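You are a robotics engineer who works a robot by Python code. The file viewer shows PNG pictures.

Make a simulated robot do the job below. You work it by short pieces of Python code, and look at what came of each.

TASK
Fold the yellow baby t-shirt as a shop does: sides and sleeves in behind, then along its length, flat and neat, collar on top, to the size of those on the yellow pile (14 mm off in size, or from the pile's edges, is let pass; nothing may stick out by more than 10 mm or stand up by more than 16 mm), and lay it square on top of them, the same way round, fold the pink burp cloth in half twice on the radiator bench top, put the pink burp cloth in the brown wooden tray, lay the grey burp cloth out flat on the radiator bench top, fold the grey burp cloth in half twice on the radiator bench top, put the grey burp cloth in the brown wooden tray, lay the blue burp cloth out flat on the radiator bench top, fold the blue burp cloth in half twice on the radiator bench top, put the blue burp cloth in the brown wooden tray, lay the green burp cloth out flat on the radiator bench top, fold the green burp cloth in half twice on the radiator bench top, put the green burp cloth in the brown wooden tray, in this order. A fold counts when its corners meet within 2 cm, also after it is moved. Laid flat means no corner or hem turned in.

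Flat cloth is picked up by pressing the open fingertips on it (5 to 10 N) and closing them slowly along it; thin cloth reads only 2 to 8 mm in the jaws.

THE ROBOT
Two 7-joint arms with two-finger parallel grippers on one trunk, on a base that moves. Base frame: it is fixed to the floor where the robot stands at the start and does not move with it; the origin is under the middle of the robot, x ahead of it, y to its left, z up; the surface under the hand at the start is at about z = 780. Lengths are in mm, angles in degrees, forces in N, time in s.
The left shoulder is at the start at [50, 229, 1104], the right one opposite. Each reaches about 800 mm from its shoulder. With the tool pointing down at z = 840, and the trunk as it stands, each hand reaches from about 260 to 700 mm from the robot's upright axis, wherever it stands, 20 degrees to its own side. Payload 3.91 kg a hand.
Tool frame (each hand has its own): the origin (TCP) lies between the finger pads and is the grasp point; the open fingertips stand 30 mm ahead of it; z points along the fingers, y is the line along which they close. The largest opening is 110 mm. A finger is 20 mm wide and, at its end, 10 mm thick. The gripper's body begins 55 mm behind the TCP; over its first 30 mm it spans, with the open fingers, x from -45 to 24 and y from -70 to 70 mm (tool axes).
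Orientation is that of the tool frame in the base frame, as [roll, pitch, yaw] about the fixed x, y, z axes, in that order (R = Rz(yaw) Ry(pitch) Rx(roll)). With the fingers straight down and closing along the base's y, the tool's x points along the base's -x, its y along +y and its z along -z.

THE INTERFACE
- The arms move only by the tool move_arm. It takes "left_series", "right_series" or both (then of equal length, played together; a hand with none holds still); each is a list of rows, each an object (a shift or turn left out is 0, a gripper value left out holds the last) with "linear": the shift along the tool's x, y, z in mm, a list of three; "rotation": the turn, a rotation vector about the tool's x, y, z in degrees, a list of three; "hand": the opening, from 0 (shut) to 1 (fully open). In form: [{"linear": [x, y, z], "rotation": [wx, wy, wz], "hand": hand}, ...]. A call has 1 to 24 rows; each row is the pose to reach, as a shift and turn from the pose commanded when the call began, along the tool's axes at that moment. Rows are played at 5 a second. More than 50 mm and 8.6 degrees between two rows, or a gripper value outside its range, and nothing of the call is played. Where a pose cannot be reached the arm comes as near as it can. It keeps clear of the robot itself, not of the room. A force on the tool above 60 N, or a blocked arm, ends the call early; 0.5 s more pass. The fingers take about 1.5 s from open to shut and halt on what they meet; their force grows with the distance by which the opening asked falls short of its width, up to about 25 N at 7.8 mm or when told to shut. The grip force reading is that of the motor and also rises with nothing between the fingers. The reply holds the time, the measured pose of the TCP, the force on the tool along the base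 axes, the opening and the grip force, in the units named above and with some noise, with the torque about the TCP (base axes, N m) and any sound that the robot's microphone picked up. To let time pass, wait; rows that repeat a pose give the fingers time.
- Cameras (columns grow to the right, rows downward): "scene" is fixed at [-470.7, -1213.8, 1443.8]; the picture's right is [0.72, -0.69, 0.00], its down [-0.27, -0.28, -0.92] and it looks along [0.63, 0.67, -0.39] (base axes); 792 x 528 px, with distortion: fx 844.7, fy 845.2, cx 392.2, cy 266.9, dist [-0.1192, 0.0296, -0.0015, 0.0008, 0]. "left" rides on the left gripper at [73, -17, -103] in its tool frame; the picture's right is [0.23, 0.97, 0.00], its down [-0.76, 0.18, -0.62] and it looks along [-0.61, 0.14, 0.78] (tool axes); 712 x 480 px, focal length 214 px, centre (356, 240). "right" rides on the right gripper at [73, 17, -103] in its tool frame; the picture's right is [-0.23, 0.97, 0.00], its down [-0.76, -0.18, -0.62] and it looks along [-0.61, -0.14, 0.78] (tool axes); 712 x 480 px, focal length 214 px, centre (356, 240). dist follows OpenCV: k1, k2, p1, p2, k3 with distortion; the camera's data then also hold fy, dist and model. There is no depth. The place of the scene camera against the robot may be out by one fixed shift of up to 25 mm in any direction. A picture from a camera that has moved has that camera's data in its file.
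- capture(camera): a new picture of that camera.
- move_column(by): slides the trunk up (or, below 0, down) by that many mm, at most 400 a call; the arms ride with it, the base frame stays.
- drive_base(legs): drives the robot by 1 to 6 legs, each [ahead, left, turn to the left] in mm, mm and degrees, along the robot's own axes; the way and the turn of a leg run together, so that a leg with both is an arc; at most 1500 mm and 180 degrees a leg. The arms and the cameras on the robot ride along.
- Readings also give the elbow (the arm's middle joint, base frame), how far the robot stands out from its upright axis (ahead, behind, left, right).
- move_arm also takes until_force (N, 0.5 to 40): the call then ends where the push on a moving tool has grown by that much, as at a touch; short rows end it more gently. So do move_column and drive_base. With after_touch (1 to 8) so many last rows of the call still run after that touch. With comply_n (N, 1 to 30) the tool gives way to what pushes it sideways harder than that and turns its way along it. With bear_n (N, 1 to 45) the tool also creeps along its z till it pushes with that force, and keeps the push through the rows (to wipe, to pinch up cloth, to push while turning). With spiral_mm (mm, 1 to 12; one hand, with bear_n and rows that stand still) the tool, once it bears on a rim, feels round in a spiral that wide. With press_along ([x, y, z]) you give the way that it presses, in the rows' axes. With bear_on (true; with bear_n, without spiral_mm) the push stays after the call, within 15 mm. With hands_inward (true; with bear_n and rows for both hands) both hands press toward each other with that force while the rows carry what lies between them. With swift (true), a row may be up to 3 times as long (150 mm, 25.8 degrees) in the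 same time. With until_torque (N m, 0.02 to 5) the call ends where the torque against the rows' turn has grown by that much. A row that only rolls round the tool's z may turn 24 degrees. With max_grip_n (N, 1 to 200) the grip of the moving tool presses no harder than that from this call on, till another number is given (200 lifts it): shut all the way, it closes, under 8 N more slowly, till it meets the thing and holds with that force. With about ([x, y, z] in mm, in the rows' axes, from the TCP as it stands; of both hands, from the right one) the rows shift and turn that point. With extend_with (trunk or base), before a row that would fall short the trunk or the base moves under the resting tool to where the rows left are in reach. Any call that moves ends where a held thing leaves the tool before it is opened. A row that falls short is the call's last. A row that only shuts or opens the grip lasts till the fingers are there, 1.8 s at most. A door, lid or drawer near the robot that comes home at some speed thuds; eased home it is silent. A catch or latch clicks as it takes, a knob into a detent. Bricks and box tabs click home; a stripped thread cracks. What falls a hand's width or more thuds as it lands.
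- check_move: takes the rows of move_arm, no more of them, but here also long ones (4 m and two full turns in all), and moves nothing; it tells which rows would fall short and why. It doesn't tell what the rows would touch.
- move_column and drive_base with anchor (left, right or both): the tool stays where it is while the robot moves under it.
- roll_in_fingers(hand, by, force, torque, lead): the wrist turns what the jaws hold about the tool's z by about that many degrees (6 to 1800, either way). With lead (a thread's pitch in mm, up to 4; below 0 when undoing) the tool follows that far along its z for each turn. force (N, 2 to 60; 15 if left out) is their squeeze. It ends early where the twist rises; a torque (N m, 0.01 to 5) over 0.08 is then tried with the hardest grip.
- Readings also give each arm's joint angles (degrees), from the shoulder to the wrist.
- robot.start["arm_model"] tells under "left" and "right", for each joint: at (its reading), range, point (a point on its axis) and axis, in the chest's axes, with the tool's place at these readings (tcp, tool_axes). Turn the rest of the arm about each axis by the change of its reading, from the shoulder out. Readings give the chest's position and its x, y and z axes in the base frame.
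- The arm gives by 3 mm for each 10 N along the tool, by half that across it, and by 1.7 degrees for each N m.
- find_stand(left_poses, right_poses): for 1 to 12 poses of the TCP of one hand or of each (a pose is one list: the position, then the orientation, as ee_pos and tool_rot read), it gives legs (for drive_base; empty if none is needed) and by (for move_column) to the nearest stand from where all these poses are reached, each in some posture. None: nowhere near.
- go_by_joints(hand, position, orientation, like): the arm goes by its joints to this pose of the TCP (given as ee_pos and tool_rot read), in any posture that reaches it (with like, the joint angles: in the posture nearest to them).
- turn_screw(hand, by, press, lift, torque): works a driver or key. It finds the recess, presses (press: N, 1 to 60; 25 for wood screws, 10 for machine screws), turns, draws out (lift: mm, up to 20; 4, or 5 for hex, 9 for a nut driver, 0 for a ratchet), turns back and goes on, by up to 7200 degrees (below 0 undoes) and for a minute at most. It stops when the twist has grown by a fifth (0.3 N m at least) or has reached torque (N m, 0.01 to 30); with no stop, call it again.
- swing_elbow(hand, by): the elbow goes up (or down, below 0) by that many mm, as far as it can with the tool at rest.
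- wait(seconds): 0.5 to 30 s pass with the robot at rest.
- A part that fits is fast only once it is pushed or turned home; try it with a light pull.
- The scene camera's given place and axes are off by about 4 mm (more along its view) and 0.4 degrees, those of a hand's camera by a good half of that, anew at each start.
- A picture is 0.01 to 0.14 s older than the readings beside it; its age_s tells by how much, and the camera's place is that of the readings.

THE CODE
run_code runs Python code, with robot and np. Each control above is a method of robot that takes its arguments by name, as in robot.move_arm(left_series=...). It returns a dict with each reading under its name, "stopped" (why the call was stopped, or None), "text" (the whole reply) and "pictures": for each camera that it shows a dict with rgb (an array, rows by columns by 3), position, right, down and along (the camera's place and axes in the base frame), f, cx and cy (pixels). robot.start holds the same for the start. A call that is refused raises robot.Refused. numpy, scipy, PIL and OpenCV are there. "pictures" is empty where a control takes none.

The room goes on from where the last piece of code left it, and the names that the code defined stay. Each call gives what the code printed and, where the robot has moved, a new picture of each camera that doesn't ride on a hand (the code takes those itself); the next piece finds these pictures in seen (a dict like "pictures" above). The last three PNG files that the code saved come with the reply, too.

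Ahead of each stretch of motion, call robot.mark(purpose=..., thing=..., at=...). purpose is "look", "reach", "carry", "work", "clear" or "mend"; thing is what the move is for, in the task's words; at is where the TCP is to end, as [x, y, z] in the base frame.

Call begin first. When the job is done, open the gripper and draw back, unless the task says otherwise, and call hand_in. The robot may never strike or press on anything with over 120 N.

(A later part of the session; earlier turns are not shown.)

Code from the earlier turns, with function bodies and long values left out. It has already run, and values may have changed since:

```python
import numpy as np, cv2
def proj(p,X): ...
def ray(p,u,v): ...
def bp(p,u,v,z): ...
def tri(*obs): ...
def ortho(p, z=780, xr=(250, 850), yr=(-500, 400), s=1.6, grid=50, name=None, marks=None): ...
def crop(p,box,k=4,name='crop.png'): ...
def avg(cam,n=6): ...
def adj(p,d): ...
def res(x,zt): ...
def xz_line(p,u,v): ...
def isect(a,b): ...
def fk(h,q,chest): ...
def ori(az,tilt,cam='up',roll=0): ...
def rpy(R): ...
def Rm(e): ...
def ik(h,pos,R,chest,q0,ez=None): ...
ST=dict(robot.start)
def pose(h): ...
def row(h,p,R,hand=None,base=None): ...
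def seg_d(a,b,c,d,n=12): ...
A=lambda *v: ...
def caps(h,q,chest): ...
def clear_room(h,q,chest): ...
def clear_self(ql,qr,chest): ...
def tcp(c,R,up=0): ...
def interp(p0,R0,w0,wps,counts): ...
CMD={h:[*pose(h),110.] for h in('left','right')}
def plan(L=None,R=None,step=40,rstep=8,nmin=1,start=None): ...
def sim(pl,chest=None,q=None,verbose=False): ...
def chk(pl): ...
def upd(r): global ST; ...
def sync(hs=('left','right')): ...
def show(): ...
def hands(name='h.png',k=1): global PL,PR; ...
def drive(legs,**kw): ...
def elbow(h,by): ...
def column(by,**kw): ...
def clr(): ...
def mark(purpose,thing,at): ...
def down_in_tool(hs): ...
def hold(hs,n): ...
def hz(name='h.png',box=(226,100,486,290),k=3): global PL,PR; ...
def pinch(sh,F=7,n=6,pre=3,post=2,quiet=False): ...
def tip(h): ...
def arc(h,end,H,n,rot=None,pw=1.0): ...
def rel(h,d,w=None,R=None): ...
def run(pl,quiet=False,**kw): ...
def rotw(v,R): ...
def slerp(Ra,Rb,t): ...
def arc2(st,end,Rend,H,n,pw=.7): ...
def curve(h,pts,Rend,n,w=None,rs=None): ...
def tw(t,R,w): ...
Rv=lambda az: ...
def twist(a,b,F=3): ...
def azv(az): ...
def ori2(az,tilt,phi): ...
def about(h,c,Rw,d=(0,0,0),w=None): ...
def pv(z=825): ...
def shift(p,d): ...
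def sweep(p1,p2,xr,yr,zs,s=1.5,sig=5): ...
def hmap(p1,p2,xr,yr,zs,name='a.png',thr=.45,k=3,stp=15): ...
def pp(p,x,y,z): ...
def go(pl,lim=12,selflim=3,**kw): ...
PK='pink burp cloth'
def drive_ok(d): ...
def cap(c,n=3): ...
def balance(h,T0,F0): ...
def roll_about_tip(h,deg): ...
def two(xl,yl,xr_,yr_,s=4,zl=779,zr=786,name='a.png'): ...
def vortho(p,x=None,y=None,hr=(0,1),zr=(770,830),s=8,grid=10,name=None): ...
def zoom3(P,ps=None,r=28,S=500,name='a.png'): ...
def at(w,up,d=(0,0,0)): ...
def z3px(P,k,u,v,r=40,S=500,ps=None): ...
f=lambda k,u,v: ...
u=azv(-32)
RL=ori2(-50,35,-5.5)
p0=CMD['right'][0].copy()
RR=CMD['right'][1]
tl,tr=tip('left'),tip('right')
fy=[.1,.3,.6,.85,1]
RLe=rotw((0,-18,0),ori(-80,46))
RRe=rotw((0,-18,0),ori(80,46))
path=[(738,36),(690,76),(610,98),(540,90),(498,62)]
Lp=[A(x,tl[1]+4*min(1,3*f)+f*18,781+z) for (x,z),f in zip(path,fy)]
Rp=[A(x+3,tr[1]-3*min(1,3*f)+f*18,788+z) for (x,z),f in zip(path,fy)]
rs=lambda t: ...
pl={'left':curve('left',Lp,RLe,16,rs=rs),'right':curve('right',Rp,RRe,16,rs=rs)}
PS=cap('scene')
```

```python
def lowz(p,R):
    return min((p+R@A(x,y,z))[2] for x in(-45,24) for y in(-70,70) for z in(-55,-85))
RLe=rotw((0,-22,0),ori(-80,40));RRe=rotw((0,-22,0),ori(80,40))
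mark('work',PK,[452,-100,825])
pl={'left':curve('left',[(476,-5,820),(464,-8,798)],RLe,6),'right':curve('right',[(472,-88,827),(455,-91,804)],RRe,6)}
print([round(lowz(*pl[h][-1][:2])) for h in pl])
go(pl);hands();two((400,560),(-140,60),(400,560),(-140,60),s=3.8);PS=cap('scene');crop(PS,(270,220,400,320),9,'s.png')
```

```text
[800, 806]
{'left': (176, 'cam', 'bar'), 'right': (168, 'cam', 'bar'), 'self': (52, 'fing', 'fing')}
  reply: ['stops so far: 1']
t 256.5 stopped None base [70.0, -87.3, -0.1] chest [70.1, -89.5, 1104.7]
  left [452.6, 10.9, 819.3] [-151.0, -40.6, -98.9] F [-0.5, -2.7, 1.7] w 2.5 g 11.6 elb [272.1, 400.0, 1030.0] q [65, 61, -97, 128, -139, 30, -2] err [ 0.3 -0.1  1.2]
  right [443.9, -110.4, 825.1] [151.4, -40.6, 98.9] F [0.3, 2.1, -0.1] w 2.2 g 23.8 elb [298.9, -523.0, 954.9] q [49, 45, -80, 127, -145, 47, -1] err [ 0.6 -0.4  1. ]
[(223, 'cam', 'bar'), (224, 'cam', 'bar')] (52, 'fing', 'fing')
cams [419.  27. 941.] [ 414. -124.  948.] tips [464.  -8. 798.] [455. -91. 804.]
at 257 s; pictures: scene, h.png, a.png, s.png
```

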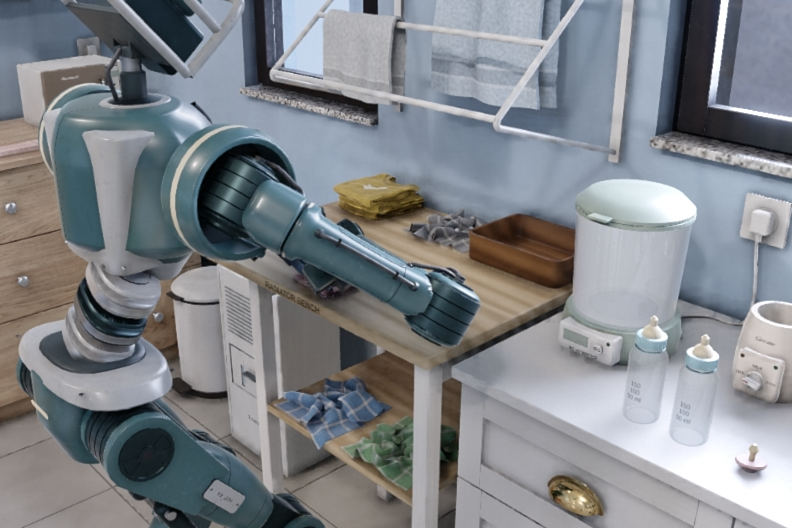

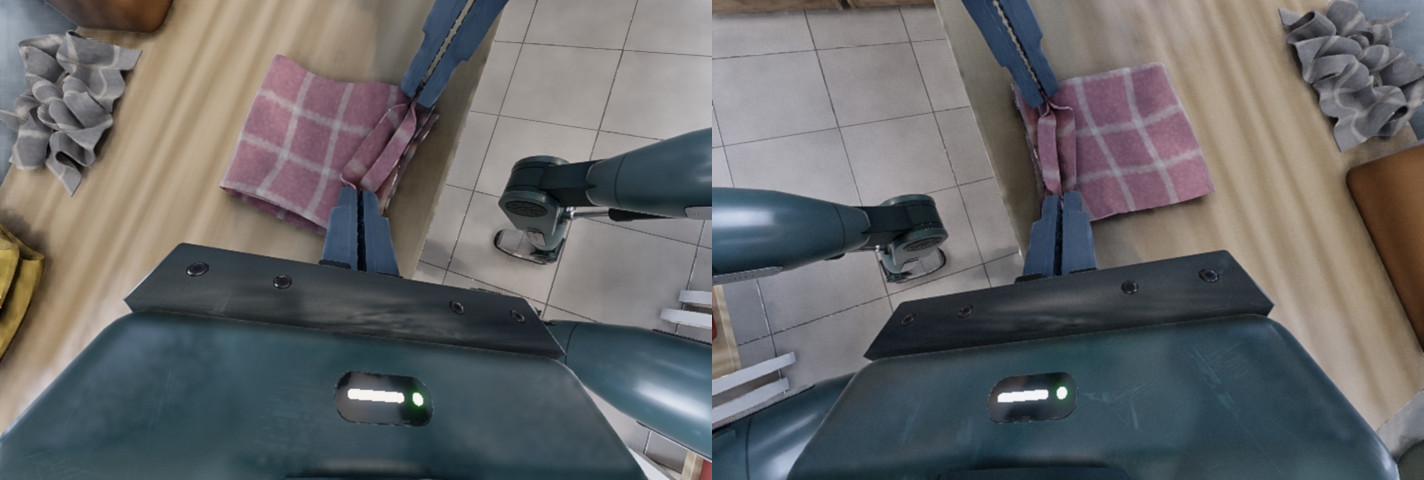

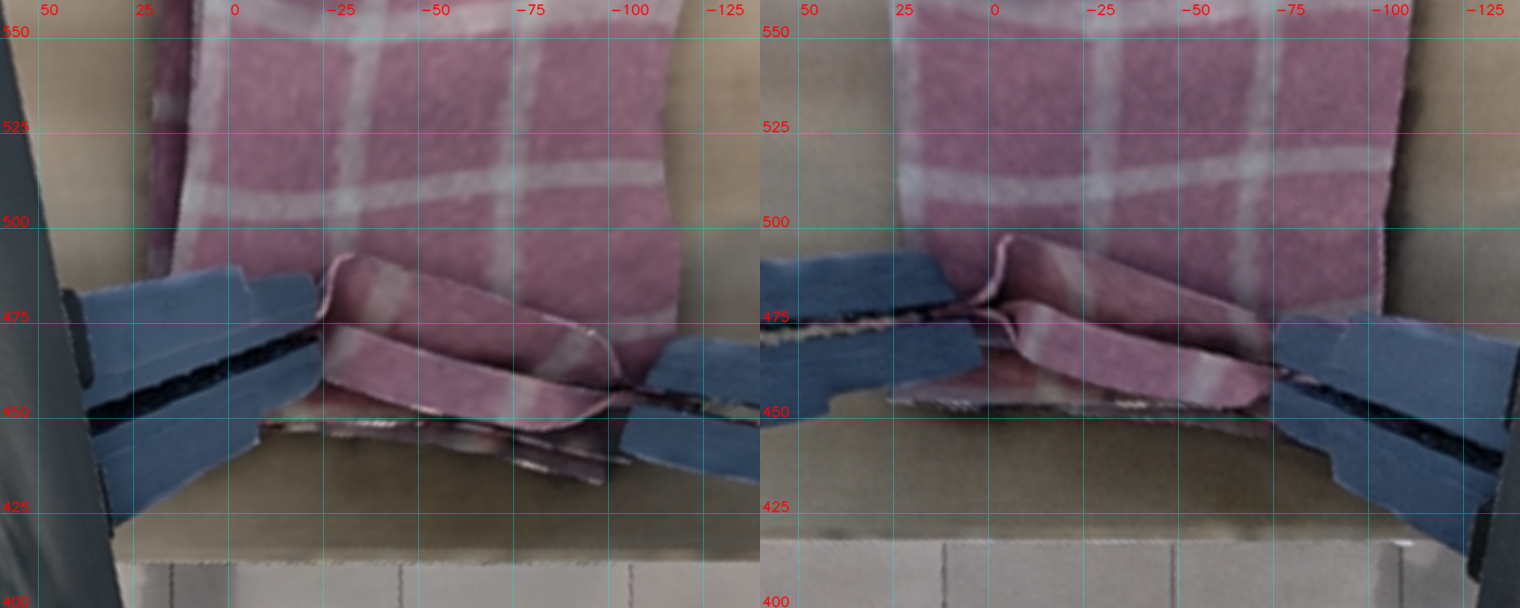

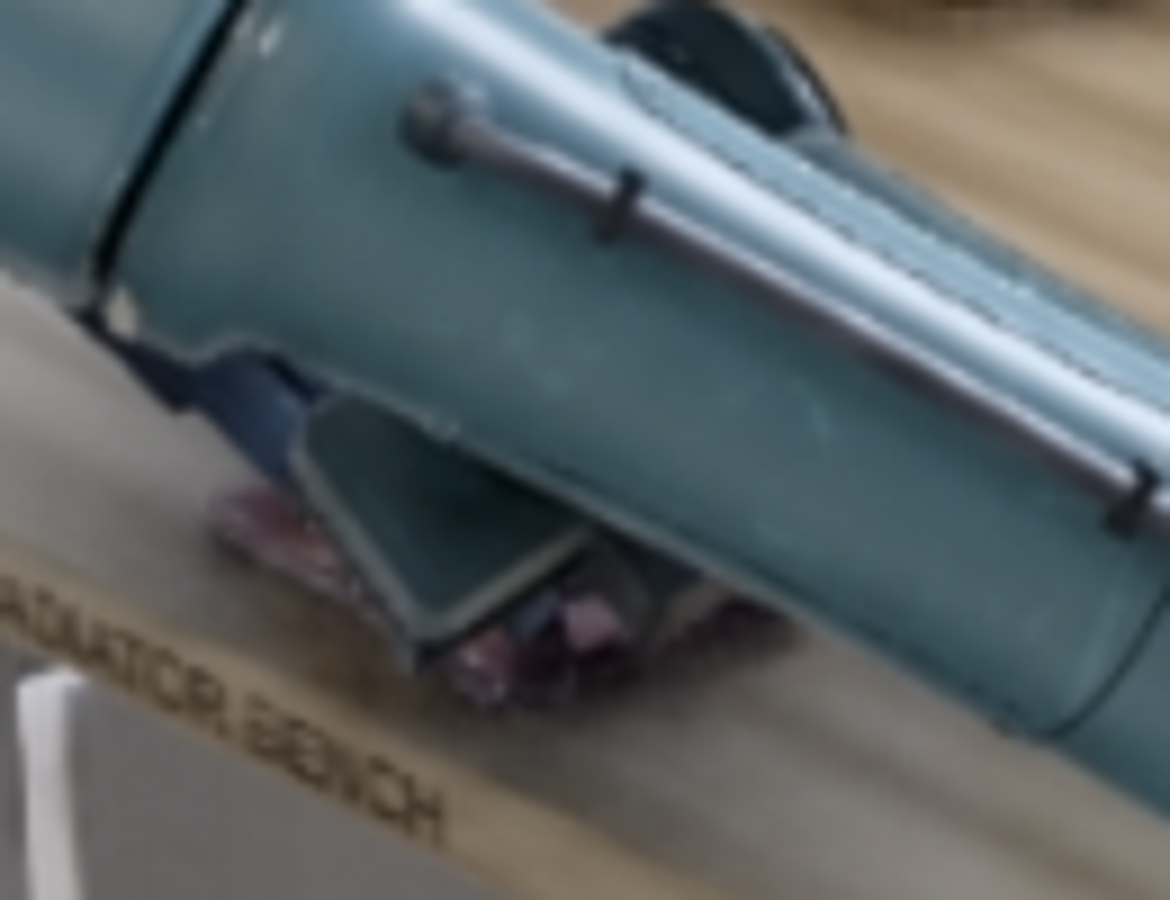

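```python
mark('clear',PK,[440,-125,890])
RL2=ori(-60,38);RR2=ori(80,28)
pl=plan(L=[rel('left',(0,-2,1),w=0),rel('left',(-6,-1,6),w=20),rel('left',(-22,3,10),w=22),tw((450,70,880),RL2,30)],
        R=[rel('right',(0,1,0),w=0),rel('right',(-6,0,5),w=20),rel('right',(-22,-4,8),w=22),tw((440,-100,860),RR2,34)],nmin=2)
go(pl);hands();two((420,640),(-140,60),(420,640),(-140,60),s=3.6);PS=cap('scene',6);crop(PS,(270,220,400,320),9,'s.png')
```

```text
{'left': (137, 'cam', 'bar'), 'right': (126, 'wrist', 'bar'), 'self': (49, 'fing', 'fing')}
  reply: ['stops so far: 1']
t 259.1 stopped None base [70.0, -87.3, -0.1] chest [70.2, -89.5, 1104.5]
  left [441.7, 86.4, 904.3] [179.7, -37.8, -60.0] F [-0.2, 0.2, 0.0] w 29.5 g 0.0 elb [216.0, 435.0, 1089.0] q [81, 75, -92, 134, -98, 46, -1] err [0.9 0.4 0.7]
  right [437.9, -114.5, 887.4] [-179.9, -27.8, 80.0] F [-0.2, -0.4, -0.6] w 33.5 g 0.0 elb [358.0, -491.0, 1004.9] q [66, 37, -74, 123, -106, 73, 1] err [ 0.3 -0.6  0.9]
[(136, 'cam', 'bar'), (125, 'wrist', 'bar')] (138, 'fing', 'fing')
cams [ 453.  102. 1030.] [ 461. -102. 1012.] tips [450.  70. 880.] [ 440. -100.  860.]
at 259 s; pictures: scene, h.png, a.png, s.png
```

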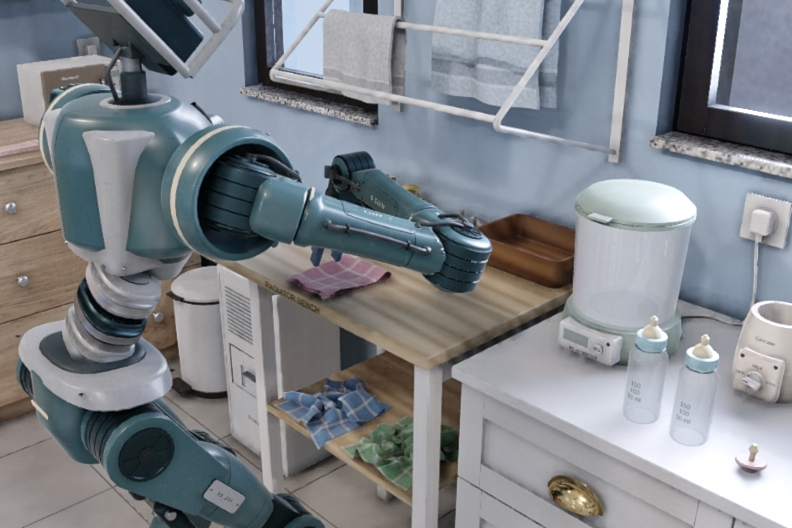

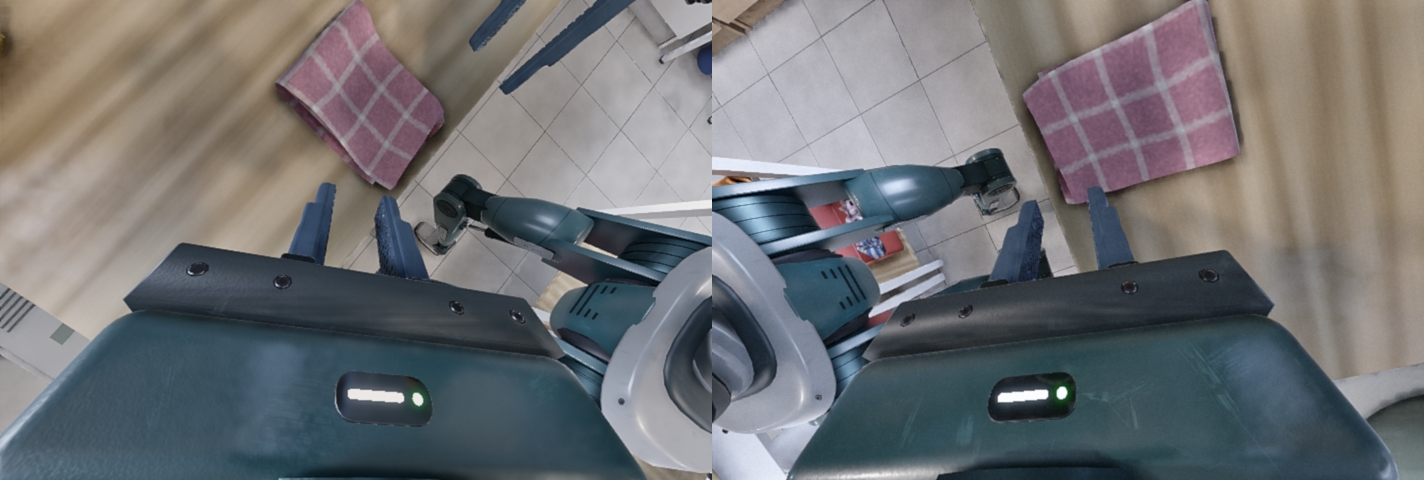

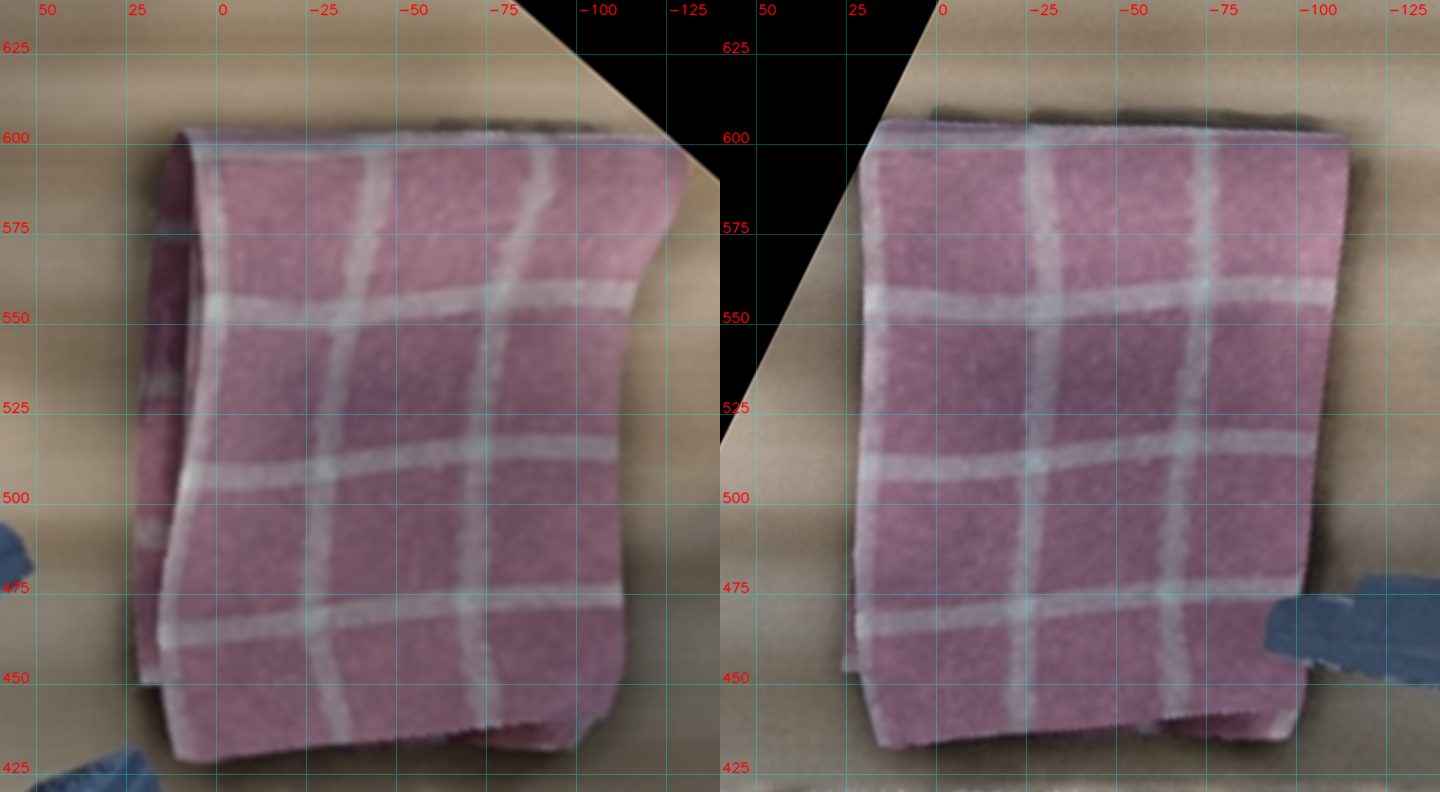

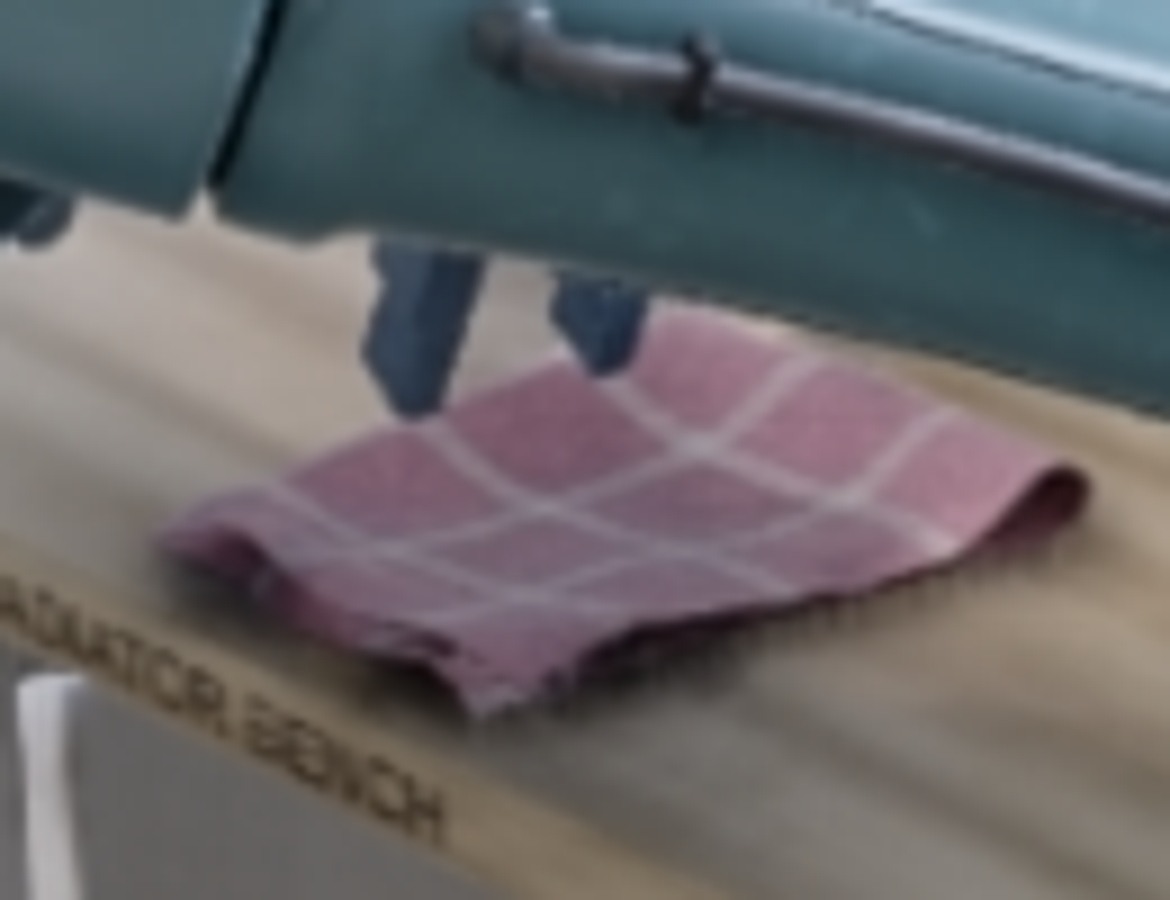

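```python
PL=cap('left',10);PR=cap('right',10);PS=cap('scene',10)
zoom3((442,-95,786),r=30,name='a.png');zoom3((442,10,790),r=35,name='s.png')
```

```text
at 259 s; pictures: a.png, s.png
```

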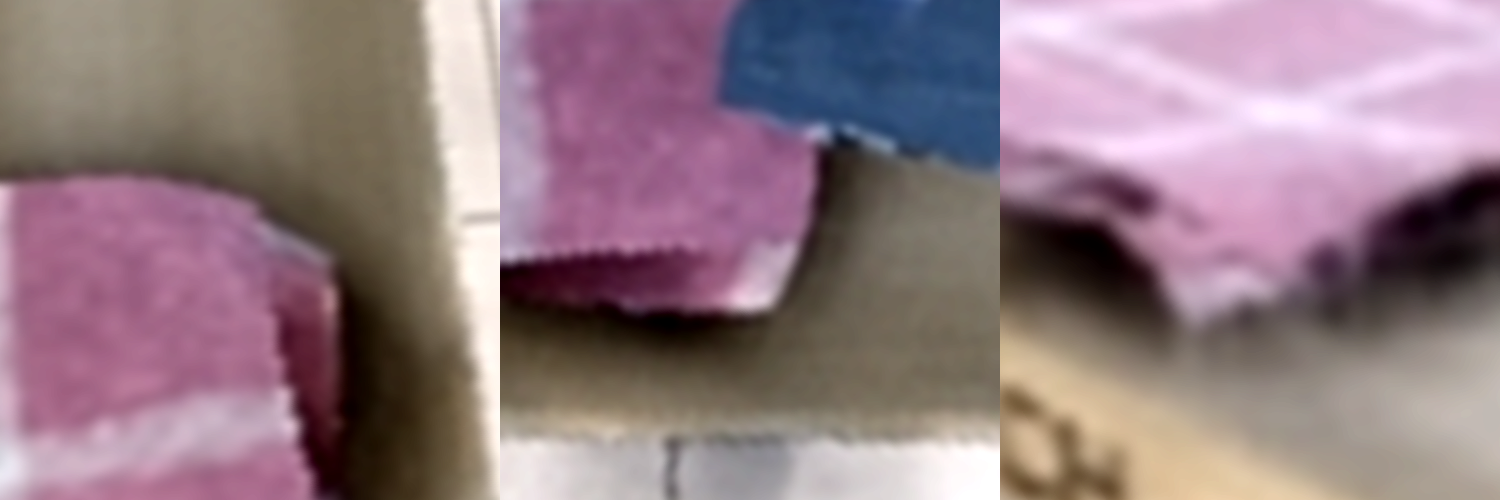

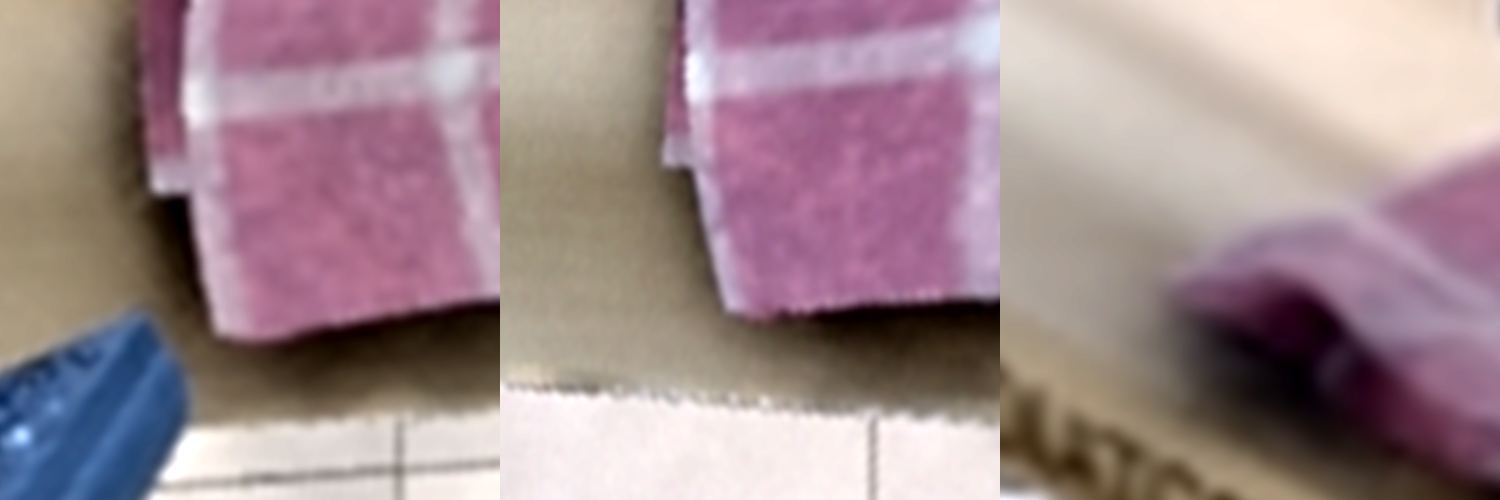

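```python
f=lambda k,u,v:z3px((442,10,790),k,u,v,r=35)
print('top left',tri(f(0,220,335),f(1,735,312)),tri(f(0,220,335),f(2,1175,290)),tri(f(1,735,312),f(2,1175,290)))
print('bottom left',tri(f(0,152,193),f(1,667,166)))
print('top line1 left',tri(f(0,190,100),f(1,692,72)),'cross',tri(f(0,455,72),f(1,990,35)))
f=lambda k,u,v:z3px((442,-95,786),k,u,v,r=30)
print('inner',tri(f(0,335,268),f(1,772,312)),tri(f(1,772,312),f(2,1185,325)))
print('outer',tri(f(0,255,218),f(1,798,238)),tri(f(1,798,238),f(2,1275,280)))
Z,Cc=hmap(PL,PR,(420,620),(-120,40),np.arange(776,825,1.),name='a.png')
```

```text
top left (array([431.4,  13.7, 787.5]), [1.5, 1.5]) (array([430.2,  12.7, 785.9]), [0.6, 0.6]) (array([432.6,  15.1, 784.6]), [0.1, 0.1])
bottom left (array([451.8,  24. , 788.7]), [1.8, 1.8])
top line1 left (array([464.8,  18.9, 790.3]), [2.1, 2.1]) cross (array([469.5, -23.8, 786.5]), [1.9, 1.9])
inner (array([432.5, -97.5, 778.4]), [1.2, 1.2]) (array([432.6, -96.5, 779.2]), [1.5, 1.5])
outer (array([ 442.2, -100.8,  784.8]), [1.2, 1.2]) (array([ 442.7, -100.2,  783.6]), [0.8, 0.8])
at 259 s; pictures: a.png
```

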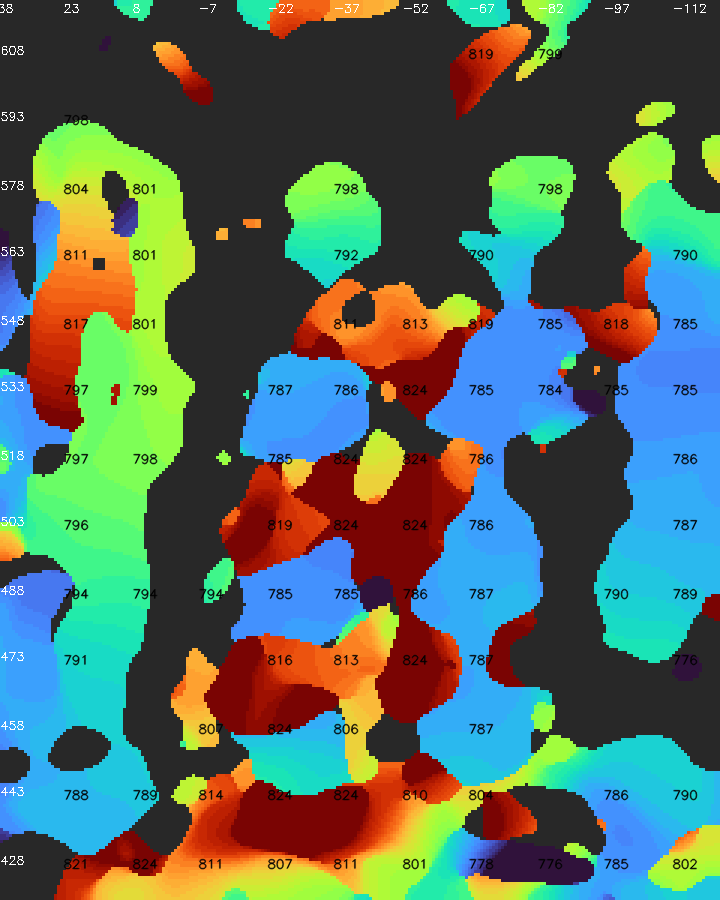

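```python
RL=ori(-85,35)
mark('mend',PK,tcp((589,8),RL,6))
go(plan(L=[(tcp((586,14),RL,45),RL,28),(tcp((587.5,8),RL,24),RL,28)],step=35))
hands();two((420,640),(-140,60),(420,640),(-140,60),s=3.6);PS=cap('scene',6);zoom3((588,5,795),r=40,name='s.png')
```

```text
{'left': (70, 'wrist', 'bar'), 'self': (124, 'fing', 'fing')}
  reply: ['stops so far: 1']
t 260.7 stopped None base [70.0, -87.2, -0.1] chest [70.3, -89.4, 1104.2]
  left [587.3, 18.5, 833.6] [179.4, -35.0, -85.1] F [0.2, 0.0, 0.3] w 29.5 g 0.1 elb [361.0, 326.0, 1044.3] q [76, 41, -90, 86, -73, 55, -50] err [ 0.7 -0.1 -0.6]
  right [437.9, -114.3, 887.2] [-180.0, -27.9, 80.0] F [-0.2, -0.4, -0.6] w 33.5 g 0.0 elb [358.9, -492.2, 1007.9] q [67, 38, -75, 123, -106, 72, 1] err [ 0.3 -0.4  0.7]
[(90, 'fore', 'bar'), (125, 'wrist', 'bar')] (142, 'body', 'fing')
cams [605.  22. 960.] [ 460. -102. 1012.] tips [588.1   1.5 809.6] [ 440. -100.  860.]
at 261 s; pictures: scene, h.png, a.png, s.png
```

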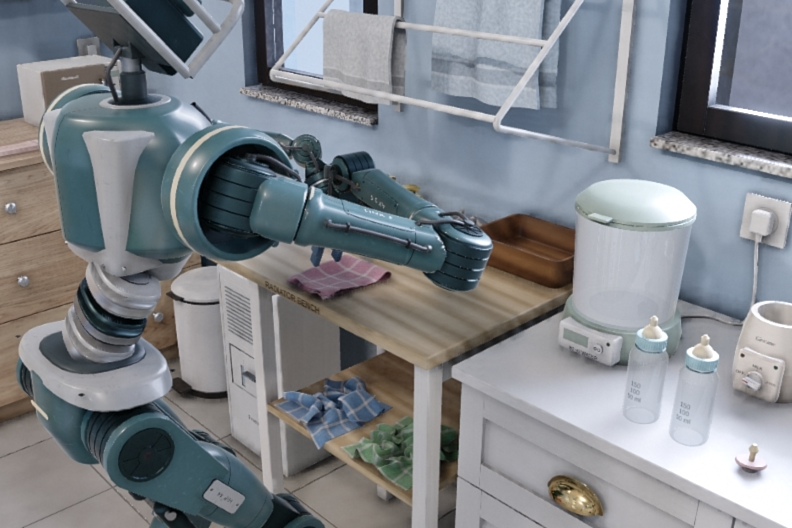

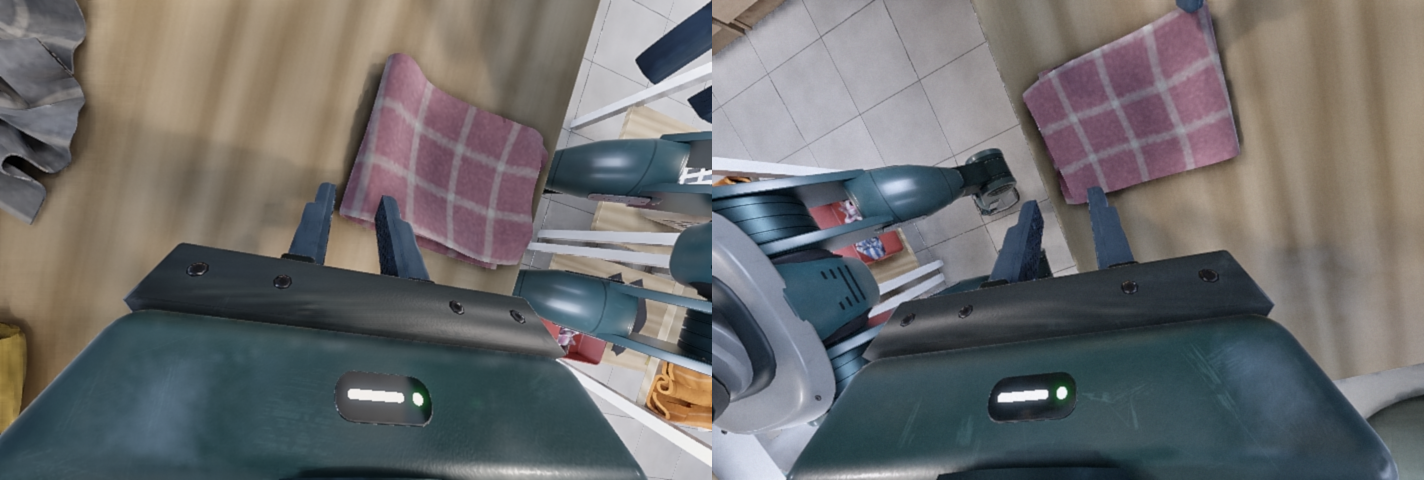

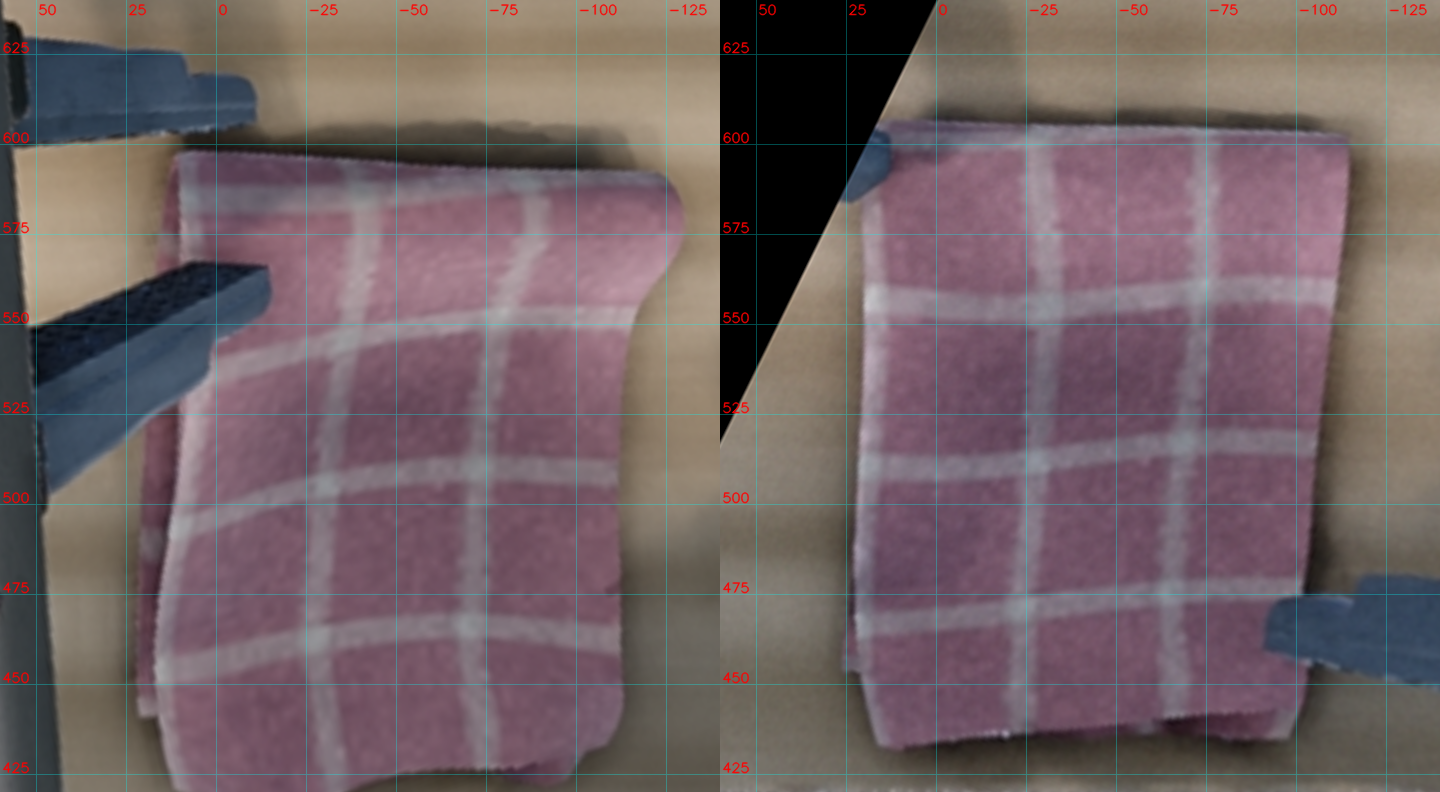

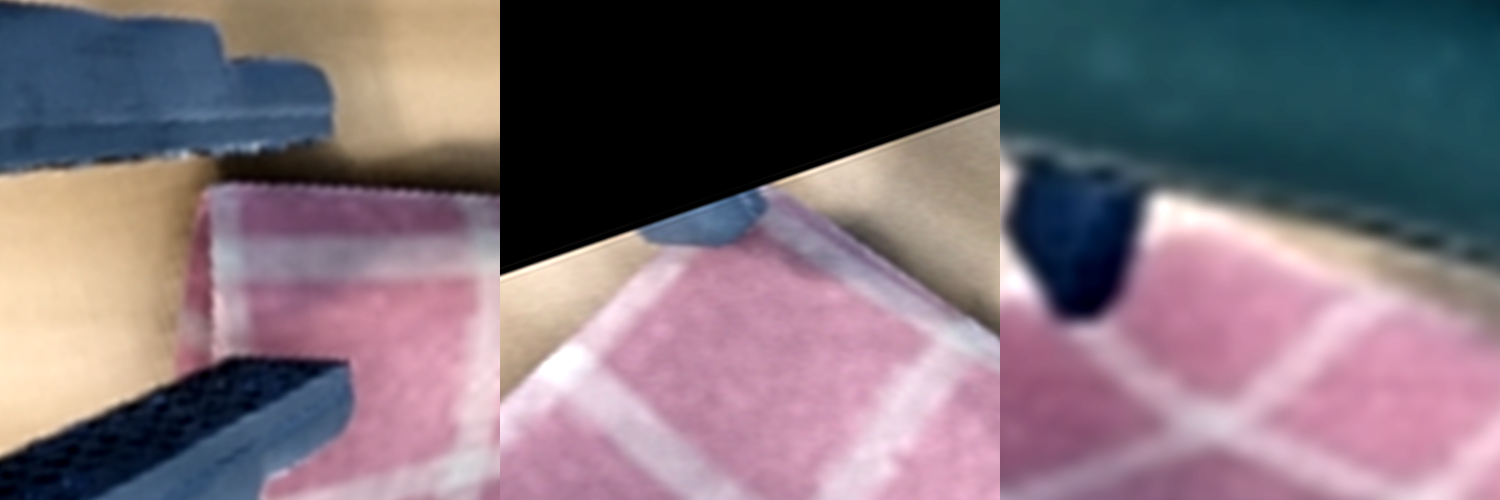

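```python
RL=CMD['left'][1]
mark('mend',PK,tcp((599,8),RL,6))
go(plan(L=[(tcp((586.5,8),RL,5),RL,28)],step=6),quiet=True)
run({'left':[(tcp((586.5+13*i/8,8+1.1*i/8),RL,5),RL,28-25*i/8) for i in range(1,9)]+[(tcp((599.5,9.1),RL,5),RL,0)]*2})
hands();two((420,640),(-140,60),(420,640),(-140,60),s=3.6)
```

```text
{'left': (95, 'fore', 'bar'), 'self': (139, 'body', 'fing')}
  reply: ['stops so far: 1']
  reply: ['stops so far: 1']
t 264.2 stopped None base [70.0, -87.3, -0.1] chest [70.2, -89.5, 1104.2]
  left [599.5, 19.6, 814.4] [179.4, -34.9, -85.0] F [0.0, -0.2, 0.1] w 0.0 g 19.4 elb [365.8, 315.9, 1034.0] q [74, 38, -90, 81, -73, 55, -53] err [ 0.9 -0.1 -0.8]
  right [437.9, -114.5, 887.2] [-180.0, -27.9, 80.0] F [-0.1, -0.3, -0.6] w 33.5 g 0.1 elb [358.9, -492.2, 1007.9] q [67, 38, -75, 123, -106, 72, 1] err [ 0.3 -0.6  0.7]
[(105, 'fore', 'bar'), (125, 'wrist', 'bar')] (147, 'body', 'fing')
cams [617.  23. 941.] [ 460. -102. 1012.] tips [600.1   2.6 790.6] [ 440. -100.  860.]
at 264 s; pictures: scene, h.png, a.png
```

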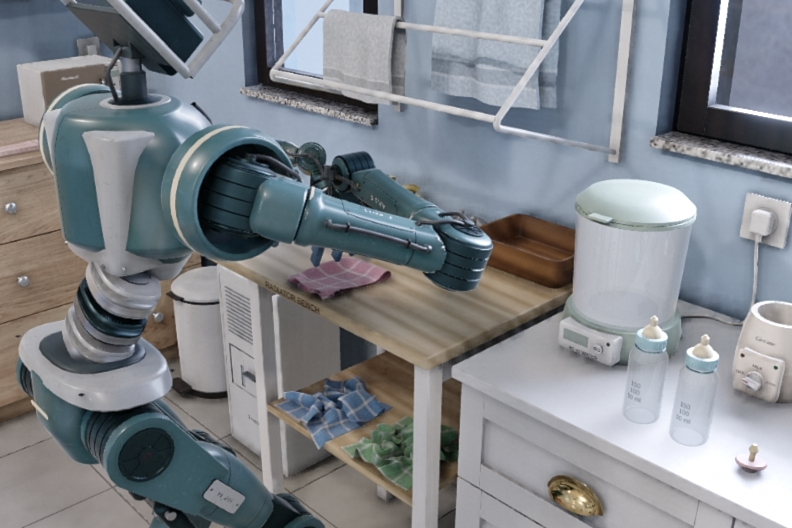

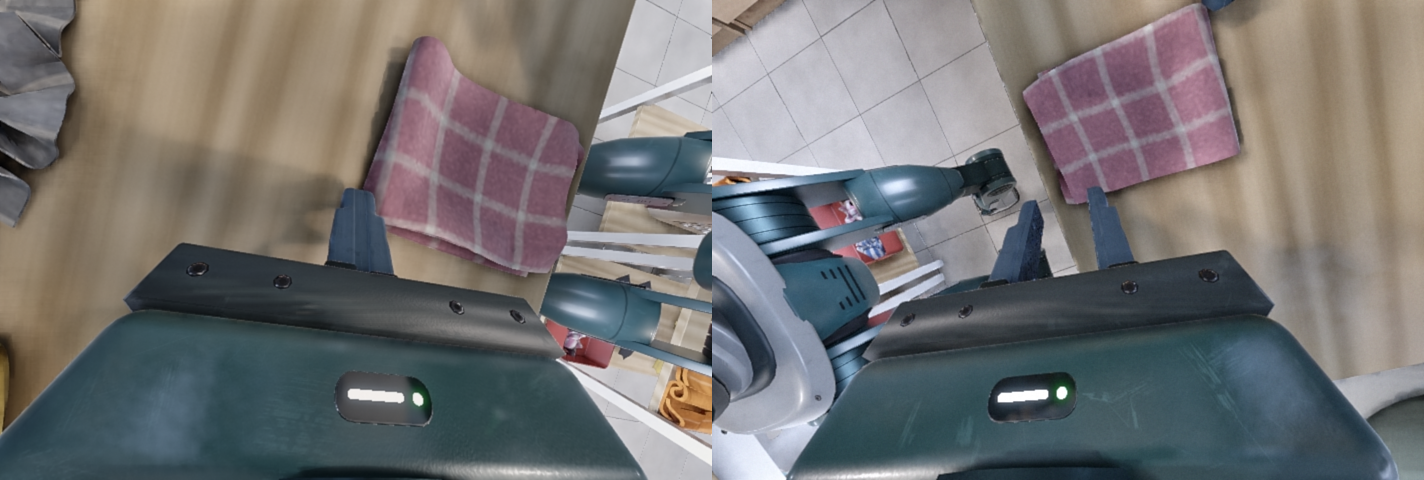

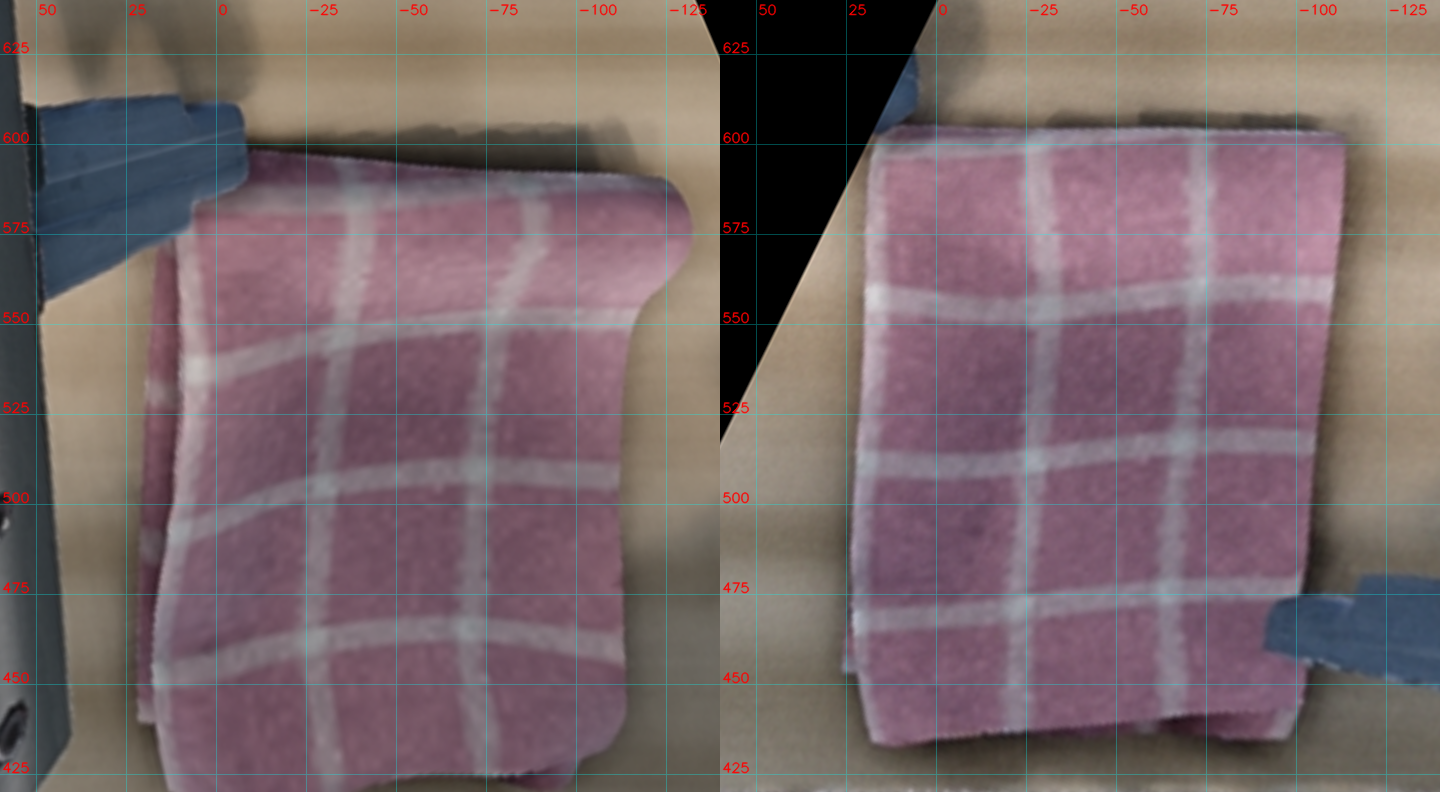

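```python
RL=ori2(-80,38,7)
mark('mend',PK,tcp((436,7),RL,0))
pl=plan(L=[rel('left',(0,8,26),w=6),(tcp((470,14),RL,42),RL,24),(tcp((435.5,8),RL,22),RL,25)],step=40,nmin=2)
go(pl);hands();two((400,500),(-60,60),(400,500),(-60,60),s=6)
```

```text
{'left': (82, 'fore', 'bar'), 'self': (81, 'fing', 'fing')}
  reply: ['stops so far: 1']
t 266.3 stopped None base [70.0, -87.2, -0.1] chest [70.3, -89.5, 1104.8]
  left [430.3, 19.5, 831.9] [-171.5, -37.5, -85.1] F [-0.2, -0.1, -0.1] w 24.0 g 0.0 elb [278.9, 401.0, 1050.8] q [72, 61, -97, 129, -111, 40, -12] err [0.3 0.1 0.5]
  right [438.0, -114.5, 887.1] [-180.0, -27.9, 80.0] F [-0.1, -0.2, -0.7] w 33.5 g 0.0 elb [358.9, -492.2, 1007.9] q [67, 38, -75, 123, -106, 72, 1] err [ 0.4 -0.6  0.6]
[(191, 'wrist', 'bar'), (125, 'wrist', 'bar')] (81, 'fing', 'fing')
cams [431.  28. 959.] [ 461. -102. 1012.] tips [436.    1.7 807.9] [ 440. -100.  860.]
at 266 s; pictures: scene, h.png, a.png
```

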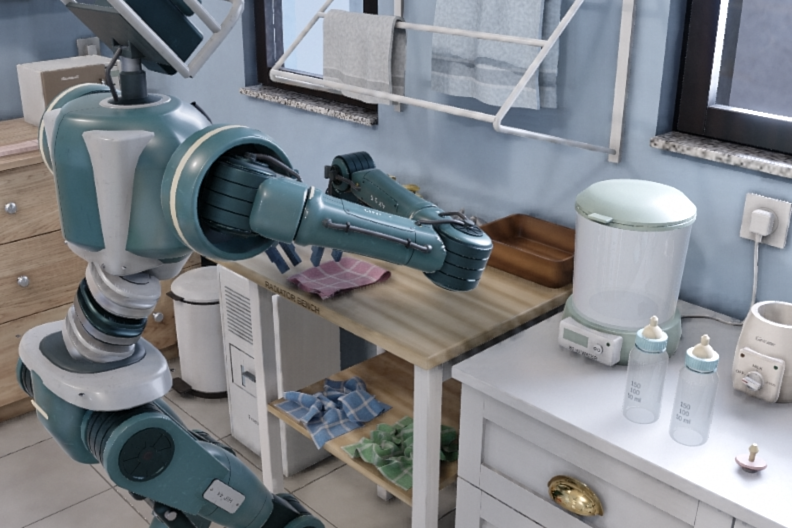

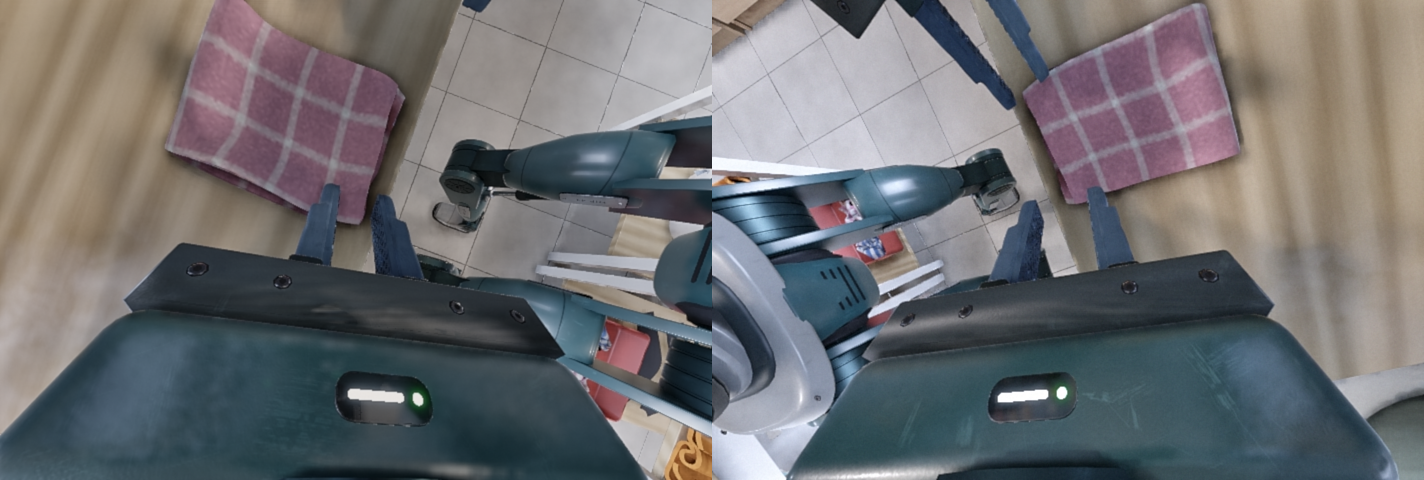

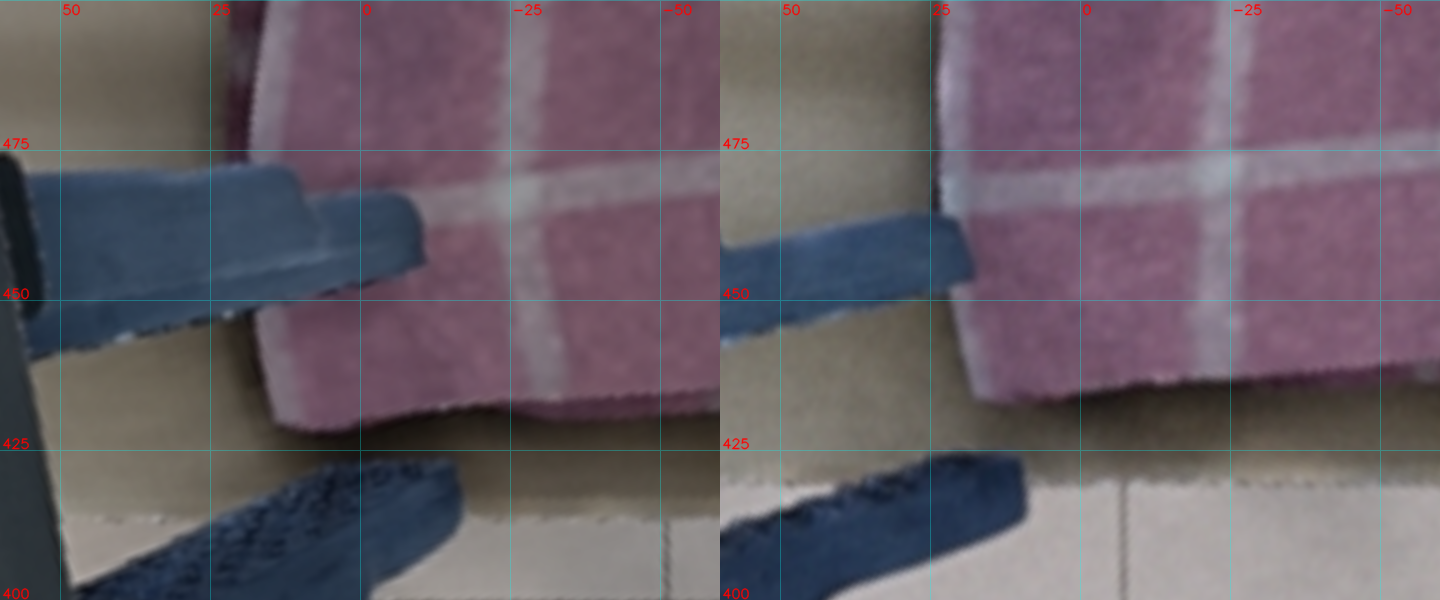

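```python
RL=CMD['left'][1]
go(plan(L=[(tcp((435.8,10),RL,3),RL,25)],step=8),quiet=True)
pinch({'left':10.5*azv(10)},F=5,pre=3,n=5)
hz('a.png')
if ST['left_width']>0.8:
    RL2=ori(-80,38);t=tip('left');print(t)
    mark('mend',PK,CMD['left'][0]+A(19,5,3))
    go(plan(L=[tw(t+A(6,2,13),RL2,0),tw(t+A(19,5,13),RL2,0),tw(t+A(19,5,7),RL2,0)],nmin=2),quiet=True)
    hands();two((420,640),(-140,60),(420,640),(-140,60),s=3.6,name='s.png')
```

```text
{'left': (196, 'wrist', 'bar'), 'self': (85, 'fing', 'fing')}
  reply: ['stops so far: 1']
  reply: ['stops so far: 1']
t 269.5 stopped None base [70.0, -87.3, -0.1] chest [69.9, -89.4, 1103.8]
  left [440.9, 24.0, 807.1] [-171.2, -37.9, -85.6] F [-1.4, -0.5, 4.6] w 2.5 g 24.8 elb [283.1, 396.9, 1045.0] q [71, 60, -100, 124, -111, 36, -15] err [0. 0. 0.]
  right [437.7, -114.5, 887.2] [-180.0, -27.9, 80.0] F [-0.1, -0.4, -0.6] w 33.5 g 0.0 elb [358.9, -492.2, 1007.9] q [67, 38, -75, 123, -106, 72, 1] err [ 0.1 -0.6  0.7]
[(200, 'wrist', 'bar'), (125, 'wrist', 'bar')] (97, 'fing', 'fing')
left contact z 778.8
[446.87322642   6.19415983 783.70614136]
{'left': (163, 'wrist', 'bar'), 'self': (93, 'fing', 'fing')}
  reply: ['stops so far: 1']
cams [478.  40. 938.] [ 460. -102. 1012.] tips [465.9  11.2 790.7] [ 440. -100.  860.]
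at 271 s; pictures: scene, a.png, h.png, s.png
```

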